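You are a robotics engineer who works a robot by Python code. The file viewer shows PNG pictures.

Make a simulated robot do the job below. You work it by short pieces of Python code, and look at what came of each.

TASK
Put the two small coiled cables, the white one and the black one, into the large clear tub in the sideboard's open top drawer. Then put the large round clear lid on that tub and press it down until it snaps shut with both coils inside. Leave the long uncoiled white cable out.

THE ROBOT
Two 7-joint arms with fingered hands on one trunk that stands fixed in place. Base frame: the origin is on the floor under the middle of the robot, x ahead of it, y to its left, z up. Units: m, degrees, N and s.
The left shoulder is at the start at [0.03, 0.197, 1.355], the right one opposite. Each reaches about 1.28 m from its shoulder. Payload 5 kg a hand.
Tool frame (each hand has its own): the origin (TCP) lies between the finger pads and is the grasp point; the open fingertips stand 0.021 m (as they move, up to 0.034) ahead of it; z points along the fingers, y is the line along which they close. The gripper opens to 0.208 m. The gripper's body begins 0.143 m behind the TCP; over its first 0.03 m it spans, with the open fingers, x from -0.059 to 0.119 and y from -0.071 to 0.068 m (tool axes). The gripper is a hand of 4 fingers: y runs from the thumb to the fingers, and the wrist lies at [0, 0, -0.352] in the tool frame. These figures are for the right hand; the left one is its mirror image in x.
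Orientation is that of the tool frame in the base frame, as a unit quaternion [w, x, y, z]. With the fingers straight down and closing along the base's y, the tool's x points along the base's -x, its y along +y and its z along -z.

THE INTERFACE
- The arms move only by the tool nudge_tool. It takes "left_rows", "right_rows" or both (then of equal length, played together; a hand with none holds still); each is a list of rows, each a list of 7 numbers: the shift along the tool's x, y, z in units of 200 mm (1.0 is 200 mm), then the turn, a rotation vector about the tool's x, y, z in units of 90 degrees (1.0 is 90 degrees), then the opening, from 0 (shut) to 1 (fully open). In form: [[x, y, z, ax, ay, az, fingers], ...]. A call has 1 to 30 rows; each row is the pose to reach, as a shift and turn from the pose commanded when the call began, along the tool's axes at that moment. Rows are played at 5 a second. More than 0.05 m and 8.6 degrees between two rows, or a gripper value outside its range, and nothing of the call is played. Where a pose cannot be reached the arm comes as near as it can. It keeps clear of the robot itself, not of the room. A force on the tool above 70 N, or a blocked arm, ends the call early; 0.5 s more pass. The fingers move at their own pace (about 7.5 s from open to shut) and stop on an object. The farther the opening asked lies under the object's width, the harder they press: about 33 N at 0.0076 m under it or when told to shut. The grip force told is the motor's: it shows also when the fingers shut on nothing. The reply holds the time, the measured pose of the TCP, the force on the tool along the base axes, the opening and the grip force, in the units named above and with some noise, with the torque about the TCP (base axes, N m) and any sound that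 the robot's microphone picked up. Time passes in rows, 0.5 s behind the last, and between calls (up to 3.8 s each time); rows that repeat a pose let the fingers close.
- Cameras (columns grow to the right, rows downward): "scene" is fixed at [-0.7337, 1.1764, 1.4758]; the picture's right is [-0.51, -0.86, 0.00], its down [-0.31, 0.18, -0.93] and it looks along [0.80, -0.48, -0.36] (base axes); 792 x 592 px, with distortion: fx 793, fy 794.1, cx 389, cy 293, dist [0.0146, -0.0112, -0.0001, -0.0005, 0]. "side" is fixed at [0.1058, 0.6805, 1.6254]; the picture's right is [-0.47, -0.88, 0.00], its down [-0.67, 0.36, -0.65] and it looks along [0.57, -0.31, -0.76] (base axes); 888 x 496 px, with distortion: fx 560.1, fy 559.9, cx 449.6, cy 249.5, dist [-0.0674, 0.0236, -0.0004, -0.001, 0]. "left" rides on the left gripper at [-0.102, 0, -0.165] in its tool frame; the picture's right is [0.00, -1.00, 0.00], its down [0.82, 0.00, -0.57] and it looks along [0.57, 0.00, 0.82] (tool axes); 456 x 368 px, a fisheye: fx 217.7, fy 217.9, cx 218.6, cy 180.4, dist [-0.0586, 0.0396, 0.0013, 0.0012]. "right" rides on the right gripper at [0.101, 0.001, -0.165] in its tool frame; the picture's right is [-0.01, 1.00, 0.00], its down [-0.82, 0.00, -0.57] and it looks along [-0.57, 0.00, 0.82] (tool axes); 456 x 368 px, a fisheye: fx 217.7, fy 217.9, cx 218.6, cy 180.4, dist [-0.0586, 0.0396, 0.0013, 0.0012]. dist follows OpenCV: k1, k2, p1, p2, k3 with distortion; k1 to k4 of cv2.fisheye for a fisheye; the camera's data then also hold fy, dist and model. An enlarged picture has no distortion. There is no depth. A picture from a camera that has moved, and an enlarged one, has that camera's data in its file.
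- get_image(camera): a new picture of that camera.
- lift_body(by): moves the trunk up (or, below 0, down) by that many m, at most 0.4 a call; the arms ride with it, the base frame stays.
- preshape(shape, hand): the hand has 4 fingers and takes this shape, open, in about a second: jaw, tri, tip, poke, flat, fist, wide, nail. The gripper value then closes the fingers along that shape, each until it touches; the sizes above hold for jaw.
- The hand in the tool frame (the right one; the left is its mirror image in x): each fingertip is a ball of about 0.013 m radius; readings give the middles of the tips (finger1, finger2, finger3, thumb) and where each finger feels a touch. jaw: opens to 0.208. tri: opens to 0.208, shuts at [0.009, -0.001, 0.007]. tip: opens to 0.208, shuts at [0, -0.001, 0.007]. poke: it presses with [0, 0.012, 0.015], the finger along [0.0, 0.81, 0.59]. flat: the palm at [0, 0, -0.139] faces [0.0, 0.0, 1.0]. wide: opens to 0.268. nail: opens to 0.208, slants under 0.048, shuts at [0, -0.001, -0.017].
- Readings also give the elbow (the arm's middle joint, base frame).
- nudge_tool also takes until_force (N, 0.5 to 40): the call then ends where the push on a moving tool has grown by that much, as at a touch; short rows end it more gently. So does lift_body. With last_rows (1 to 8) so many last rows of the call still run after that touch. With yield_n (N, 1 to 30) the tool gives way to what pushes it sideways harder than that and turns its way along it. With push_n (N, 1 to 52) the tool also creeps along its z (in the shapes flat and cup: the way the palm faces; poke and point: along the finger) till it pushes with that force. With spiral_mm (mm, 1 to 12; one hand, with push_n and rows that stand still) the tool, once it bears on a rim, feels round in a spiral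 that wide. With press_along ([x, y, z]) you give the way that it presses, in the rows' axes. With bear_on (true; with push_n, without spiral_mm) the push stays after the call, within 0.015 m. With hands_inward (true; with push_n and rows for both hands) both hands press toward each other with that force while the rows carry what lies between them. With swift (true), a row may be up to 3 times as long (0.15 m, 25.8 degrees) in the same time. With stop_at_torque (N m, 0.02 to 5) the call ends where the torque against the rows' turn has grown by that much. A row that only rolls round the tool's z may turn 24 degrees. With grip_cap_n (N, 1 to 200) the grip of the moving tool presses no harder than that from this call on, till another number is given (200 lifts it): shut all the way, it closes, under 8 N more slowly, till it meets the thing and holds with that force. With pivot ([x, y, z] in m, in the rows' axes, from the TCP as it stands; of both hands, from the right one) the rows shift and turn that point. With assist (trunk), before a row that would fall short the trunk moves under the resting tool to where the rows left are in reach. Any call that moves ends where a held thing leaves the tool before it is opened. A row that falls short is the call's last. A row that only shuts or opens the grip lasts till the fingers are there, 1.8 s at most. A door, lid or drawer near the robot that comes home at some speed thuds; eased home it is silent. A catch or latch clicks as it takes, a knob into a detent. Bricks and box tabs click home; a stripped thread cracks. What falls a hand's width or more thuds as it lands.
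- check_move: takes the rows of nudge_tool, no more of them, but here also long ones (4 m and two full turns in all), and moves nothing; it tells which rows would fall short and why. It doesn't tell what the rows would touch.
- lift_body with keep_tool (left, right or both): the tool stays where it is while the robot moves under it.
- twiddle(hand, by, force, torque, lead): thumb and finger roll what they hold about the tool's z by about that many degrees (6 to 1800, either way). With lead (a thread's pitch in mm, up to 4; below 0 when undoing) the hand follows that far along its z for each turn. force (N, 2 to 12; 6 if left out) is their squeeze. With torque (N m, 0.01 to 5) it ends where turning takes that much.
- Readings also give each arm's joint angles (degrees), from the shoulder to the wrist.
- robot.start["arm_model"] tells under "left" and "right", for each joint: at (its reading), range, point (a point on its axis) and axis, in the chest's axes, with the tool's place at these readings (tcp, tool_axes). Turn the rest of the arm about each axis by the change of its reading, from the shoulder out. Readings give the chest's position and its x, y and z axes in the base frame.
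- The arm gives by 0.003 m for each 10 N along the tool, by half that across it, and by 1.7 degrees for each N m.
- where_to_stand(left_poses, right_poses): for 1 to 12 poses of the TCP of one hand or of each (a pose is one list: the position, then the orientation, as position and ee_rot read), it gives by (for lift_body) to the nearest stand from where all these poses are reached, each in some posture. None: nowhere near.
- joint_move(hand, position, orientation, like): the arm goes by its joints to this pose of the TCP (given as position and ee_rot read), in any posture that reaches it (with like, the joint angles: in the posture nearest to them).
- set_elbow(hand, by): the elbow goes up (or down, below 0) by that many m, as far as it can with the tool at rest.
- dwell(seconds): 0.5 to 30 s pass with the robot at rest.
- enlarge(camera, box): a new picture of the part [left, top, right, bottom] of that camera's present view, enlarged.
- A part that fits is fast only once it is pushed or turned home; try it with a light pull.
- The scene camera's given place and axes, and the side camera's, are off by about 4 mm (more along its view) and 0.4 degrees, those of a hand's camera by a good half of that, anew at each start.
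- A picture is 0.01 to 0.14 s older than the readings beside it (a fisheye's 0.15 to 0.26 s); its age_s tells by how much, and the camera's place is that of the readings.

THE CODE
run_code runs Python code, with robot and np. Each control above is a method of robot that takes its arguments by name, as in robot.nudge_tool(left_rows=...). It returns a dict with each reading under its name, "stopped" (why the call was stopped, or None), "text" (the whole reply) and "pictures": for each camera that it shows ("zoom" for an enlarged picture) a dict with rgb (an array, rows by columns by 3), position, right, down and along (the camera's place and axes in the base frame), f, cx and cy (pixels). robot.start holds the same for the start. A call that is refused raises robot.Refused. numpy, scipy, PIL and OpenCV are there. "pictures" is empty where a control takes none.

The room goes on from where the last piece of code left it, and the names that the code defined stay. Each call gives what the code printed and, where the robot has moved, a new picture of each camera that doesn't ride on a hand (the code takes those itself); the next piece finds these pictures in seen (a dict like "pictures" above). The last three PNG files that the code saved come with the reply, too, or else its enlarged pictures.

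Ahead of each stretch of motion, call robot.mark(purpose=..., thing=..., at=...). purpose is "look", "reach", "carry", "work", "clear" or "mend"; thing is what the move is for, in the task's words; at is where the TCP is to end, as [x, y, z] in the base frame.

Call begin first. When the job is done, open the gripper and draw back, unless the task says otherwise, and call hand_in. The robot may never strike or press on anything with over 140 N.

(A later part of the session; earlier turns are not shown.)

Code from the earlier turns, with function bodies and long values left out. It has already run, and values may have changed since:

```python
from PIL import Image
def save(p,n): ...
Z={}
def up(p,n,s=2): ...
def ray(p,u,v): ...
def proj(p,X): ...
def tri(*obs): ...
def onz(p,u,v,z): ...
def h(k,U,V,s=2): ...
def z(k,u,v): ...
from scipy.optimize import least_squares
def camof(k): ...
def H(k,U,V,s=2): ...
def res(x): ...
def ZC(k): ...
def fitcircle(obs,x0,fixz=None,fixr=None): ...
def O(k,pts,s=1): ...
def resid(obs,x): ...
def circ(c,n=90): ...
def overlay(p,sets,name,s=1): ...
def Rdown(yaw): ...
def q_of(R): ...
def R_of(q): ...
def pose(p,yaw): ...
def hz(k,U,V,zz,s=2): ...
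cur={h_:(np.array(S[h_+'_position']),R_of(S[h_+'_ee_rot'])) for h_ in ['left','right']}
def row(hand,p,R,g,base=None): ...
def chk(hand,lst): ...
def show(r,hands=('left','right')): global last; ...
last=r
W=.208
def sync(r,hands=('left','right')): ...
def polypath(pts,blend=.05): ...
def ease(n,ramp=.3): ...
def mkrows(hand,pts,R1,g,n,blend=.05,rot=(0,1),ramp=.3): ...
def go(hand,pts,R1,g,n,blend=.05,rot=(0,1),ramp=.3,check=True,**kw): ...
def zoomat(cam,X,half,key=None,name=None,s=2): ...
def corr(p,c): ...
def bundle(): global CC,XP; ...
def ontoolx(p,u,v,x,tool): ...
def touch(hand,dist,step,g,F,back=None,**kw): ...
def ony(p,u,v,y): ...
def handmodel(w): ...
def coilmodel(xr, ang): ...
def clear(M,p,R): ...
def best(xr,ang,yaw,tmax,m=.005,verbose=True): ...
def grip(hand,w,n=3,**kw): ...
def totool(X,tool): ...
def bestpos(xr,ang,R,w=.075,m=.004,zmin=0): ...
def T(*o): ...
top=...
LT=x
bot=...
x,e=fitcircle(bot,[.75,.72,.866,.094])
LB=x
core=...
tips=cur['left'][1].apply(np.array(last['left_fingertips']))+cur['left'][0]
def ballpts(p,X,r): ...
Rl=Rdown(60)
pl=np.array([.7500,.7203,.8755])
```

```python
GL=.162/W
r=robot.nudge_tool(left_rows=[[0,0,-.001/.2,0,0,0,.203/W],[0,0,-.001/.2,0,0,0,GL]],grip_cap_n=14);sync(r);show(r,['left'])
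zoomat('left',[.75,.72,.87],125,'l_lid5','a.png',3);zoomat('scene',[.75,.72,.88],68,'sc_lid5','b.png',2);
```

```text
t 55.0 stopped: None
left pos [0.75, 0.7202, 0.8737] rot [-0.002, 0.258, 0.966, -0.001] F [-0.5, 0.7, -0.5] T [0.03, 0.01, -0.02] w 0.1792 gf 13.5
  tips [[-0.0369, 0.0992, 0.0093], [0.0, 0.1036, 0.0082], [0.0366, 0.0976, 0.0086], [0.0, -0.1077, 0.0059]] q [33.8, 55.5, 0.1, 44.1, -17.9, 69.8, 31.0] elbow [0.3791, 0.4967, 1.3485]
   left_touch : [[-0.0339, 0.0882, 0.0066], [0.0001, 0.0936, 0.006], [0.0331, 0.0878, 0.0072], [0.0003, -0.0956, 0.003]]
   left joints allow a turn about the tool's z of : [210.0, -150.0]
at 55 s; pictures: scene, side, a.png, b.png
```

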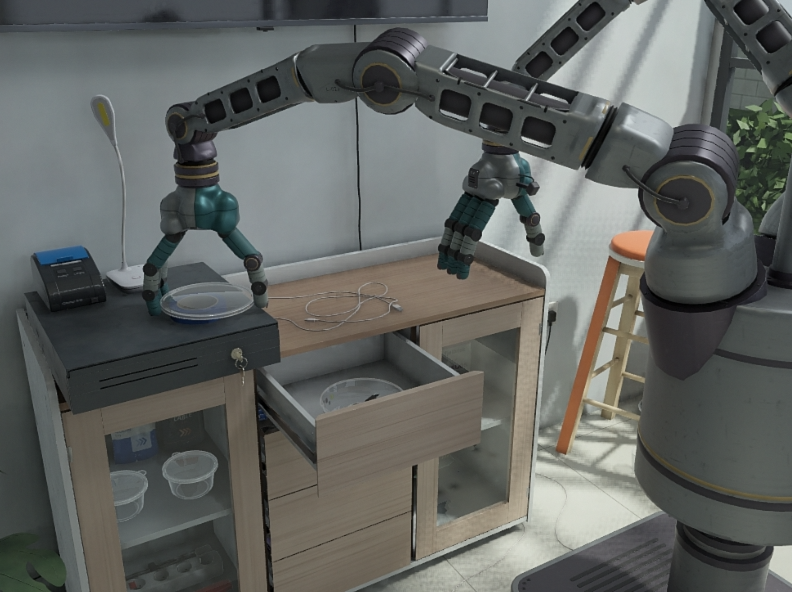

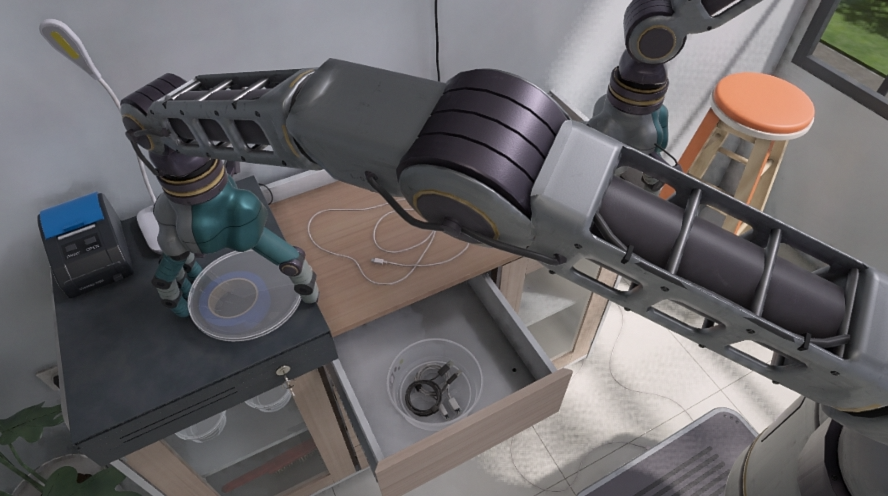

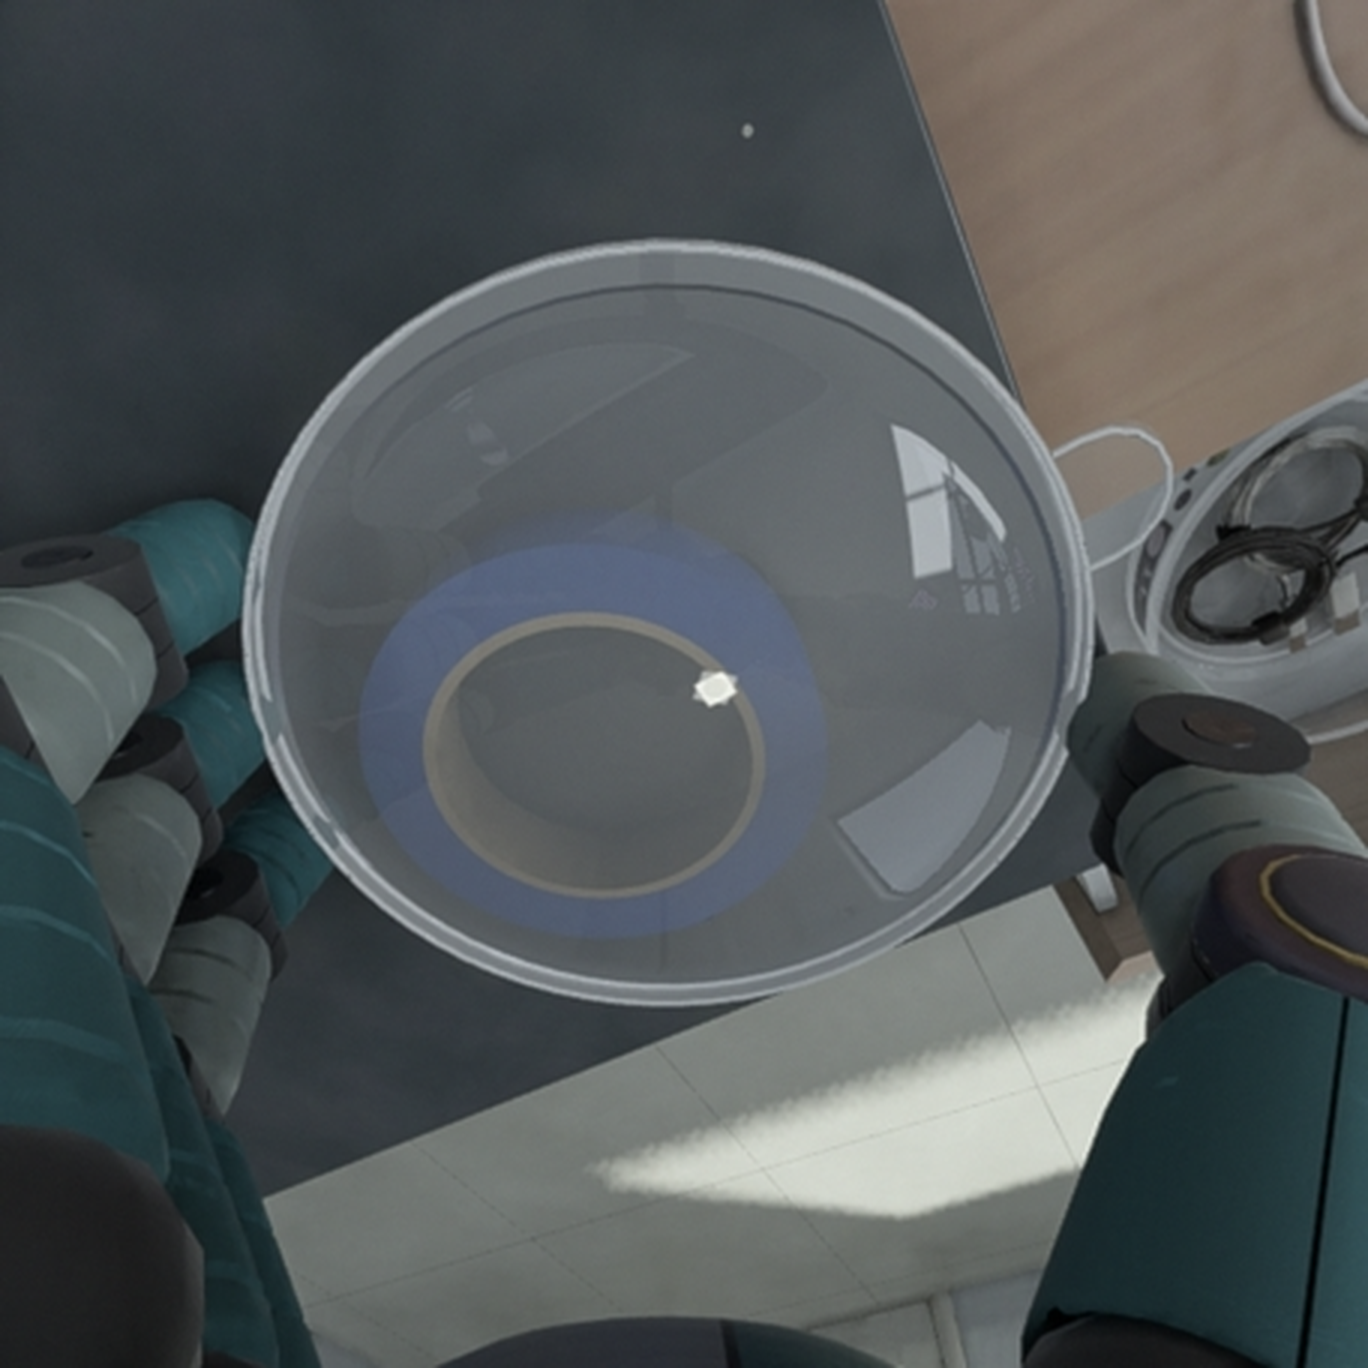

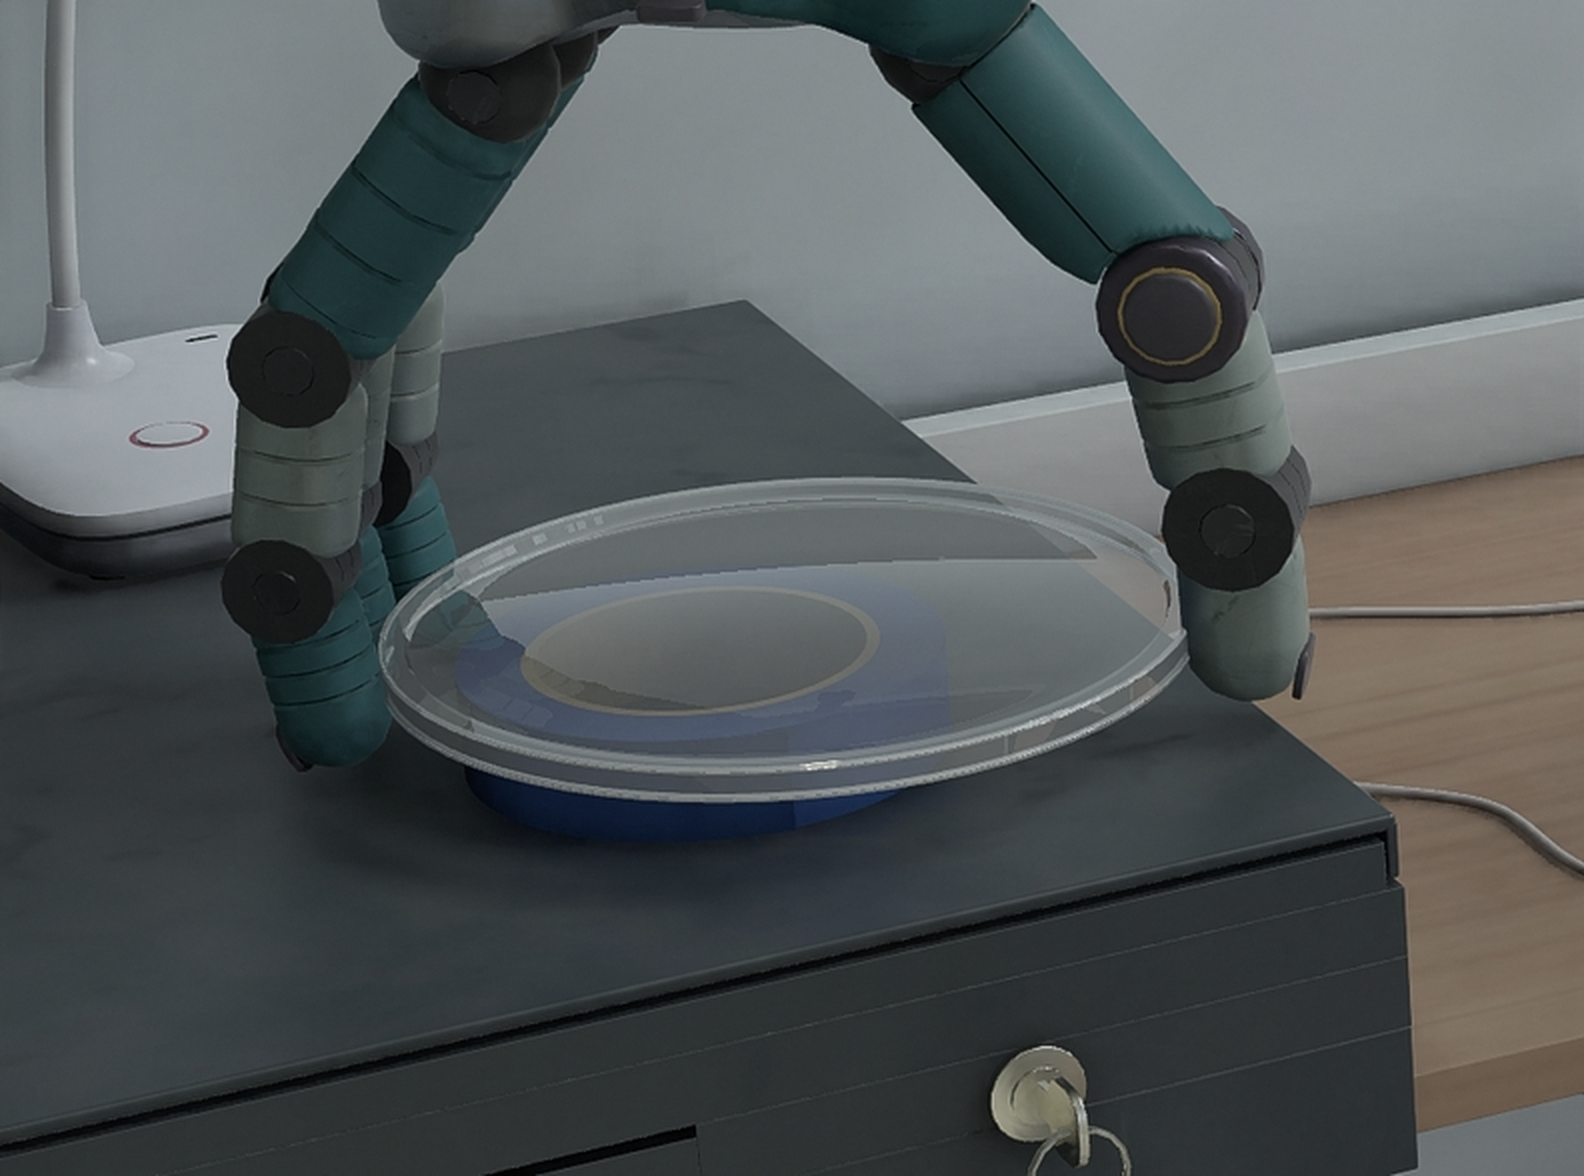

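```python
Rp=Rdown(90)
robot.mark(purpose='carry',thing='the large round clear lid',at=[.554,.471,.672])
p0=cur['left'][0]
r=go('left',[p0+[0,0,.075],[.554,.471,.95],[.554,.471,.70]],Rp,GL,25,blend=.06,rot=(.08,.6),ramp=.33)
zoomat('left',[.554,.47,.69],125,'l_p1','a.png',3);zoomat('scene',[.554,.47,.69],68,'sc_p1','b.png',2);zoomat('side',[.554,.47,.68],62,'side_p1','c.png',2);
```

```text
t 61.4 stopped: None
left pos [0.5575, 0.471, 0.699] rot [0.0, 0.0, 1.0, 0.002] F [0.3, 0.7, -1.7] T [0.01, -0.07, 0.0] w 0.1788 gf 14.1
  tips [[-0.0369, 0.0992, 0.0093], [0.0, 0.1036, 0.0082], [0.0366, 0.0976, 0.0086], [-0.0002, -0.107, 0.0059]] q [20.4, 43.6, -12.7, 108.9, -26.9, 20.0, 85.8] elbow [0.3654, 0.4308, 1.4584]
   left_touch : [[-0.0349, 0.0878, 0.0067], [0.0001, 0.0934, 0.0072], [0.0329, 0.0878, 0.007], [0.0006, -0.0949, 0.0037]]
   left joints allow a turn about the tool's z of : [290.0, -160.0]
at 61 s; pictures: scene, side, a.png, b.png, c.png
```

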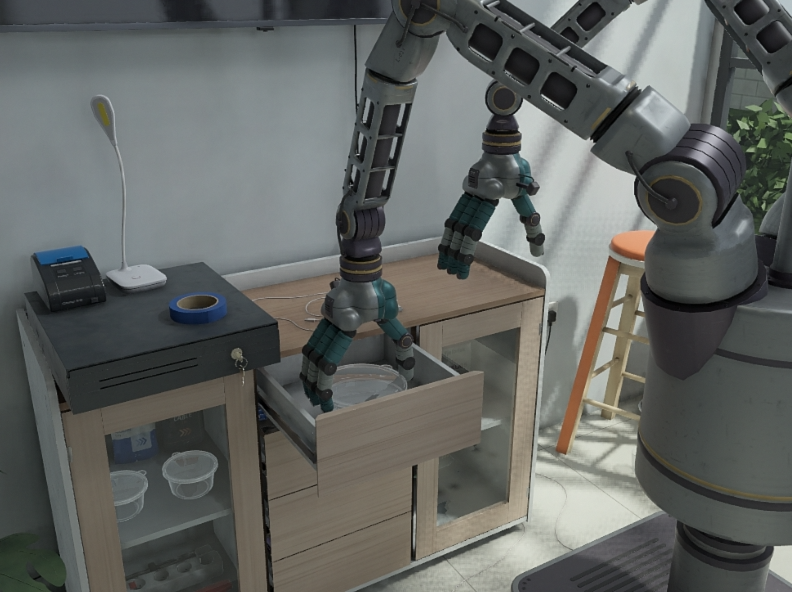

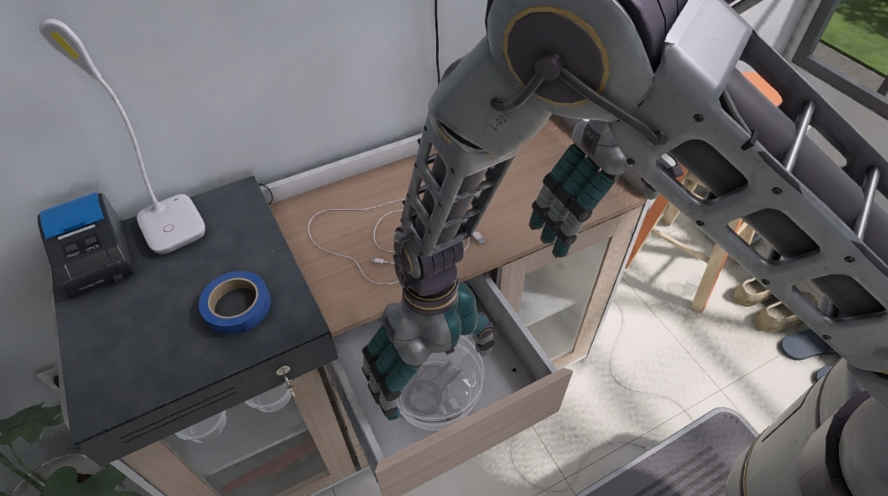

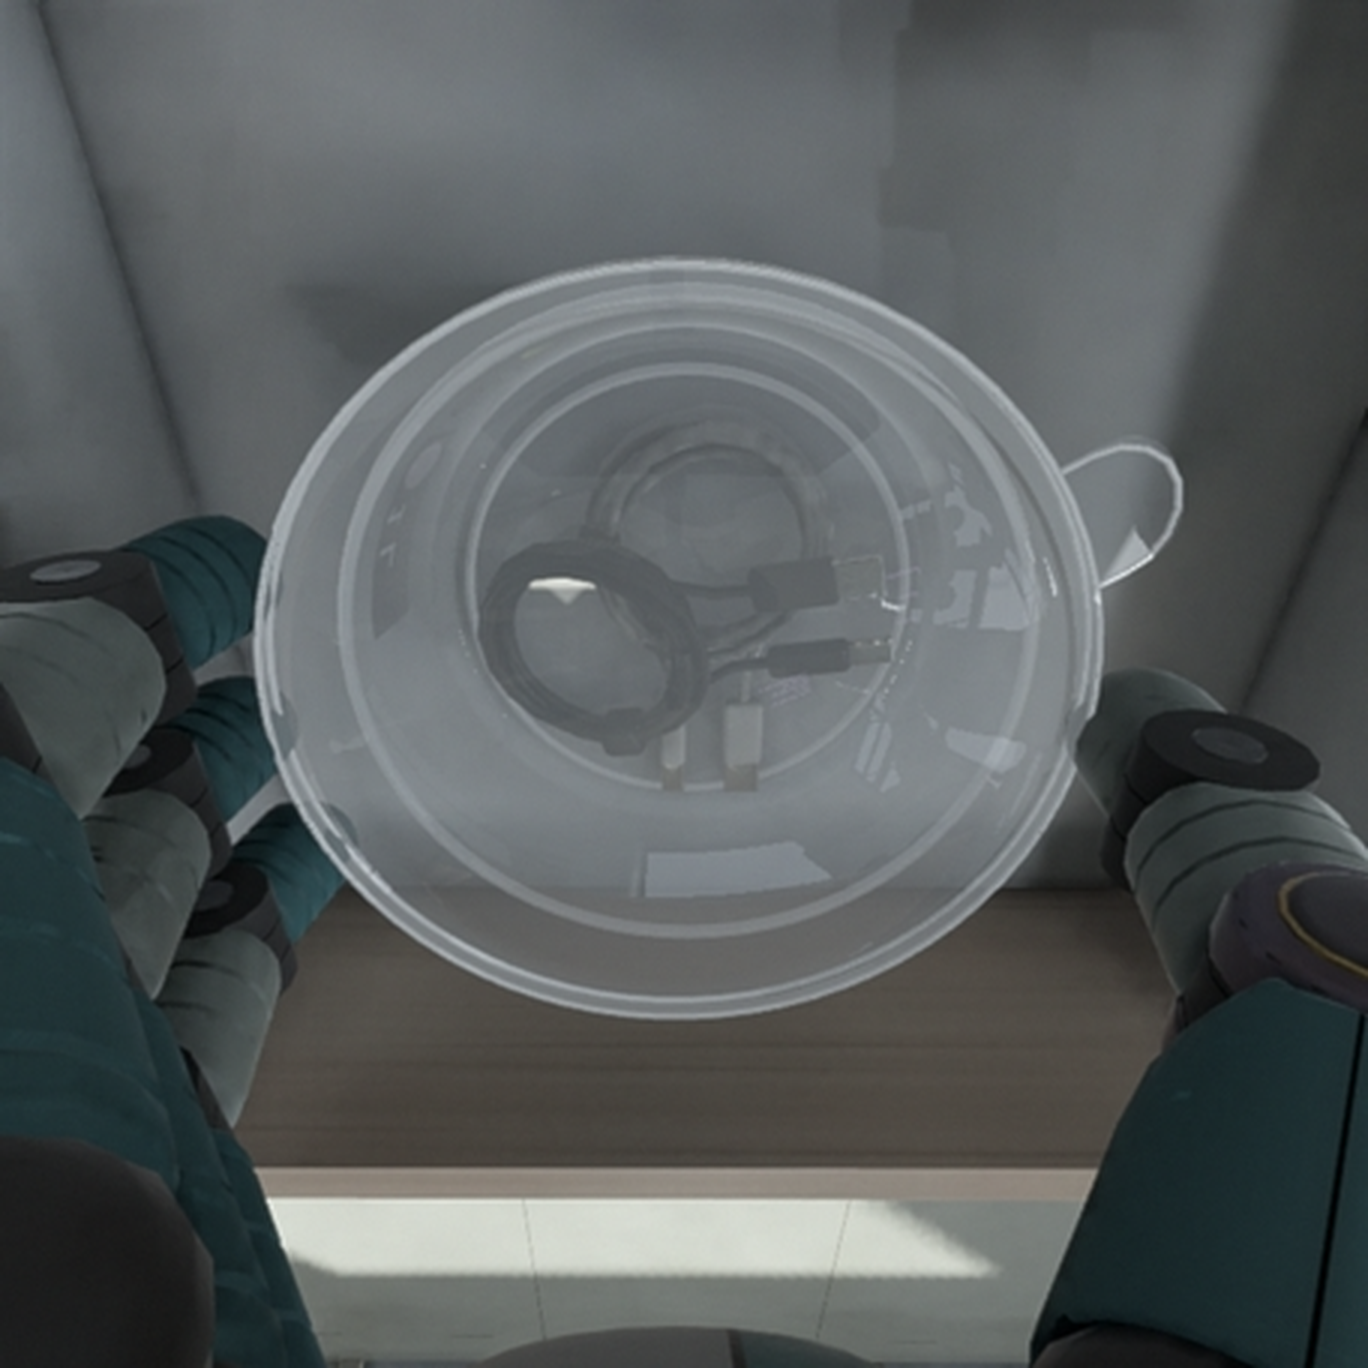

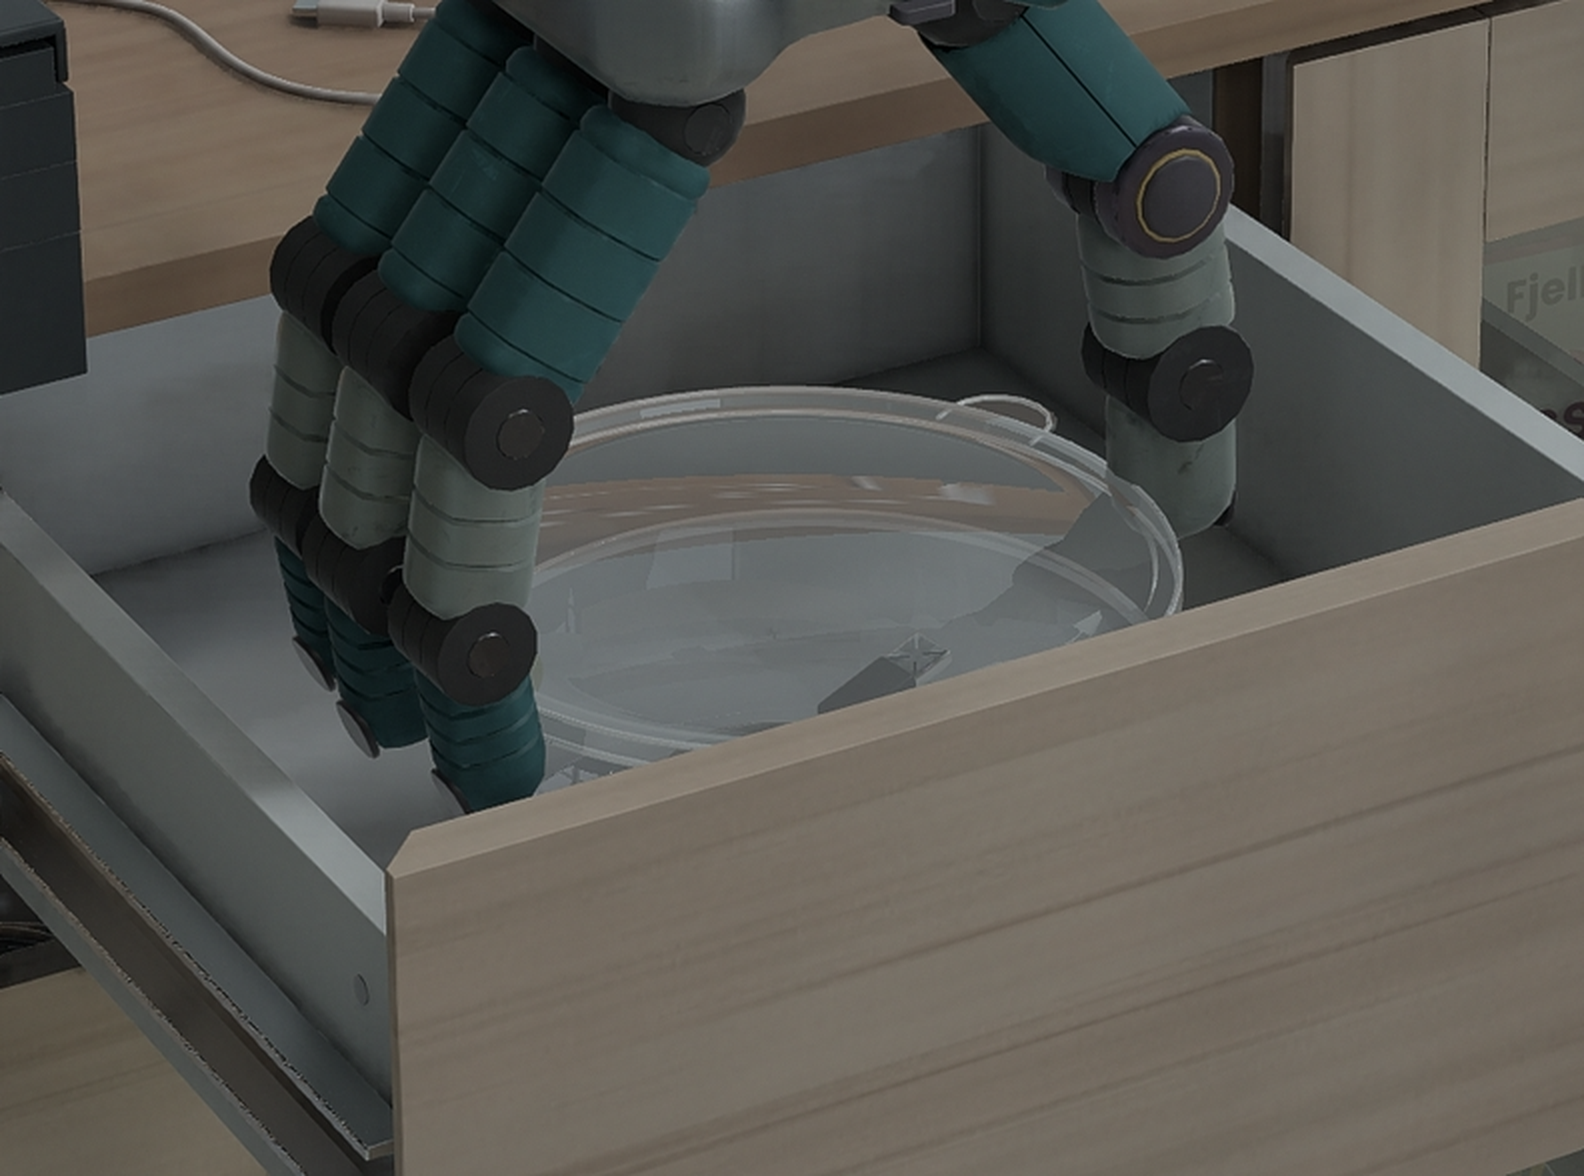

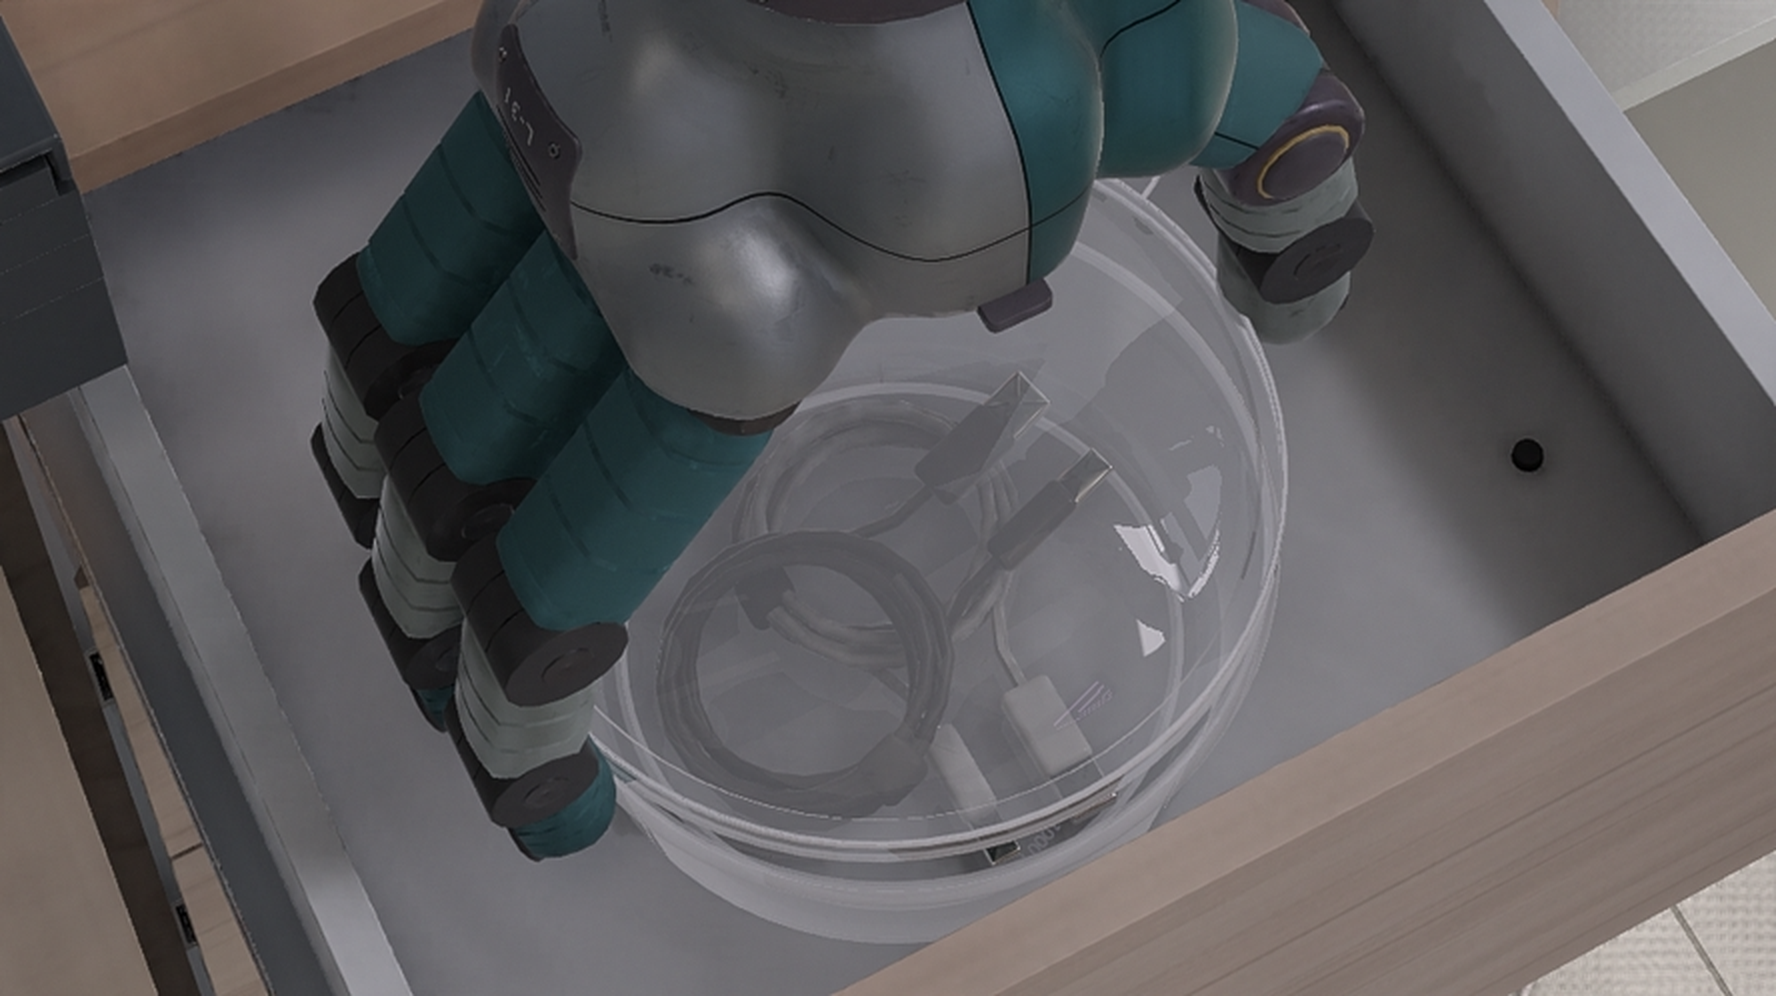

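```python
from scipy.ndimage import map_coordinates,gaussian_filter1d
def unwrap(p,c,zz,r0=.075,r1=.105,n=360,m=151):
    t=np.radians(np.arange(n)*360/n);rr=np.linspace(r0,r1,m)
    X=np.stack([c[0]+np.outer(rr,np.cos(t)),c[1]+np.outer(rr,np.sin(t)),np.full((m,n),zz)],-1)
    uv=proj(p,X.reshape(-1,3));g=p['rgb'].astype(float).mean(2)
    return map_coordinates(g,[uv[:,1],uv[:,0]],order=3,mode='nearest').reshape(m,n),rr,t
def ridgefit(p,c,zz,R,win=.003,angs=None,sig=.0008):
    c=np.array(c[:2],float)
    for it in range(4):
        U,rr,t=unwrap(p,c,zz,R-.012,R+.012,360,121)
        D=-gaussian_filter1d(gaussian_filter1d(U,1.5,axis=1,mode='wrap'),sig/.0002,axis=0,order=2)
        ok=np.abs(rr-R)<=win;i=D[ok].argmax(0);rv=rr[ok][i];sel=np.ones(360,bool)
        if angs is not None: sel=np.zeros(360,bool);sel[np.array(angs)%360]=True
        s=least_squares(lambda x:(x[0]*np.cos(t)+x[1]*np.sin(t)+x[2]-rv)[sel],[0,0,R],loss='cauchy',f_scale=.0003)
        c+=s.x[:2];R=s.x[2];win=max(.0015,win*.7)
    return c.round(4),round(R,4),round(float(np.median(np.abs(s.fun))),5)
pL=ZC('l_p1');zt=cur['left'][0][2]
print('lid at pick',ridgefit(ZC('l_lid4'),[.75,.7203],.872,.0935),ridgefit(ZC('l_lid5'),[.75,.7203],.872,.0935))
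for zz in [zt-.001,zt-.003]: print('lid',zz,ridgefit(pL,[.5575,.47],zz,.0935))
for zz in [.665,.667,.669]: print('tub',zz,ridgefit(pL,[.554,.47],zz,.0885),'side',ridgefit(ZC('side_t6'),[.554,.47],zz,.0885),'l0',ridgefit(ZC('l_tub'),[.554,.47],zz,.0885))
for zz in [zt-.001,zt-.003]: print('lid side',zz,ridgefit(ZC('side_p1'),[.5575,.47],zz,.0935,win=.002,angs=range(112,295)))
print('lid side at pick',ridgefit(ZC('side_lid2'),[.75,.7203],.872,.0935,win=.002))
ims=[unwrap(pL,[.5575,.47],zt-.002)[0],unwrap(pL,[.554,.47],.667)[0],unwrap(ZC('side_p1'),[.5575,.47],zt-.002)[0],unwrap(ZC('side_t6'),[.554,.47],.667)[0]]
im=np.vstack([np.clip((u-70)*2.2,0,255) for u in ims]).astype(np.uint8);Image.fromarray(im).resize((1080,906)).save('a.png')
```

```text
lid at pick (array([0.7508, 0.7216]), np.float64(0.094), 0.00019) (array([0.7511, 0.7217]), np.float64(0.0936), 0.00032)
lid 0.698 (array([0.556 , 0.4712]), np.float64(0.094), 0.00035)
lid 0.696 (array([0.5548, 0.4712]), np.float64(0.0951), 0.00035)
tub 0.665 (array([0.5526, 0.4689]), np.float64(0.0895), 0.00019) side (array([0.5546, 0.4688]), np.float64(0.0888), 0.0002) l0 (array([0.5539, 0.4692]), np.float64(0.0887), 0.0002)
tub 0.667 (array([0.5536, 0.4689]), np.float64(0.0886), 0.0002) side (array([0.5536, 0.4693]), np.float64(0.0886), 0.0002) l0 (array([0.5537, 0.4694]), np.float64(0.0884), 0.00018)
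tub 0.669 (array([0.5547, 0.4689]), np.float64(0.0878), 0.00019) side (array([0.5527, 0.4697]), np.float64(0.0885), 0.0002) l0 (array([0.5535, 0.4696]), np.float64(0.0881), 0.0002)
lid side 0.698 (array([0.5558, 0.4706]), np.float64(0.093), 1e-05)
lid side 0.696 (array([0.5567, 0.4702]), np.float64(0.0932), 1e-05)
lid side at pick (array([0.7505, 0.7207]), np.float64(0.0938), 0.0)
at 61 s; pictures: a.png
```

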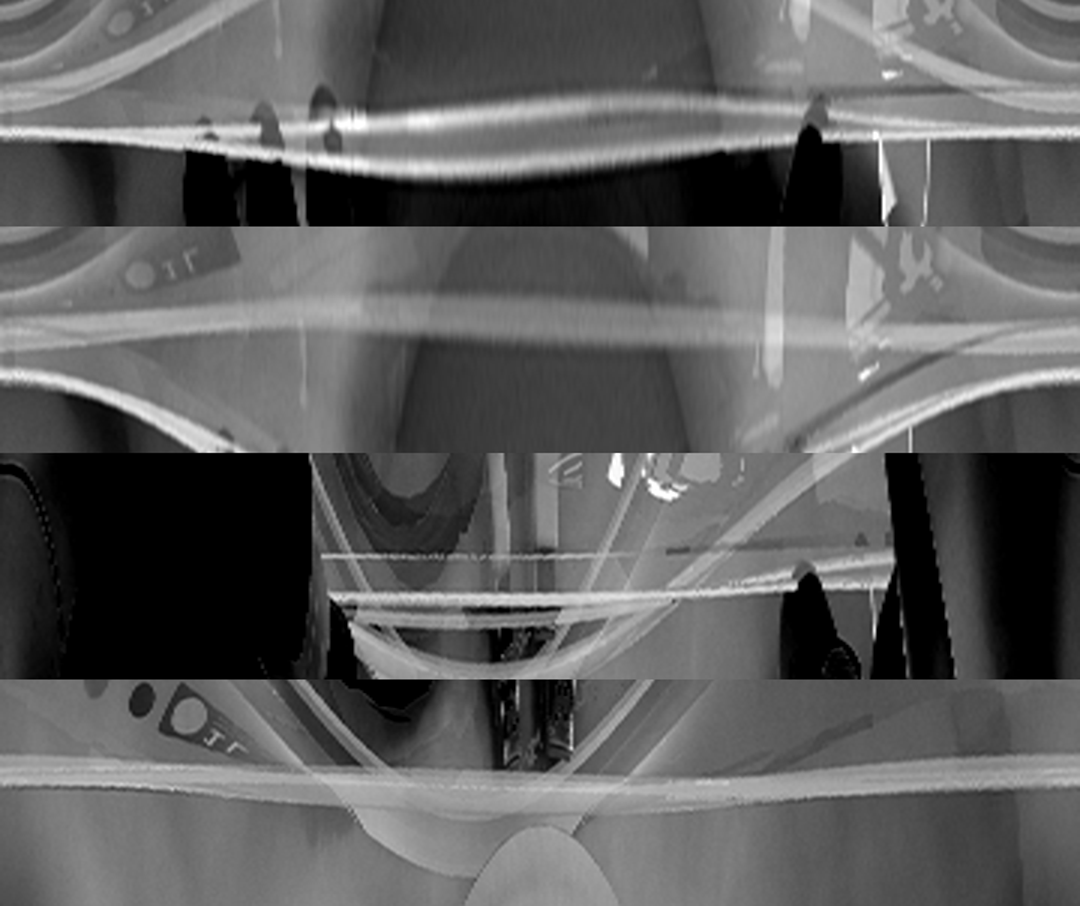

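```python
p0,R0=cur['left'];off=np.array([-.0024,-.0019,0])
robot.mark(purpose='carry',thing='the large round clear lid',at=[.555,.469,.672])
dzs=[.004,.009,.014,.018,.021]+list(.021+.0013*np.arange(1,12))
rows=[row('left',p0+off*min(1,(i+1)/3)-[0,0,d],R0,GL) for i,d in enumerate(dzs)]
r=robot.nudge_tool(left_rows=rows,until_force=4);sync(r);show(r,['left'])
zoomat('left',[.554,.47,.67],125,'l_p2','a.png',3);zoomat('scene',[.554,.47,.67],60,'sc_p2','b.png',2);zoomat('side',[.554,.47,.66],60,'side_p2','c.png',2);
```

```text
t 64.5 stopped: stopped in row 13 (left hand): the force on the tool changed by as much as was asked; the commanded pose now lies on the row's line, as far along as the tool got
left pos [0.5531, 0.4684, 0.6716] rot [0.0, 0.0, 1.0, -0.001] F [0.8, 0.2, 0.7] T [-0.18, 0.01, 0.02] w 0.1788 gf 13.7
  tips [[-0.0369, 0.0992, 0.0093], [0.0, 0.1036, 0.0082], [0.0366, 0.0976, 0.0086], [-0.0002, -0.107, 0.0059]] q [21.0, 46.5, -13.1, 108.1, -26.6, 17.6, 85.6] elbow [0.377, 0.4333, 1.4371]
   left_touch : [[-0.0341, 0.0876, 0.0065], [-0.0007, 0.094, 0.0079], [0.0328, 0.0882, 0.0065], [0.0003, -0.0945, 0.0029]]
   left joints allow a turn about the tool's z of : [290.0, -160.0]
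   heard : snap
   stopped in row 13 (left hand) : the force on the tool changed by as much as was asked; the commanded pose now lies on the row's line, as far along as the tool got
at 64 s; pictures: scene, side, a.png, b.png, c.png
```

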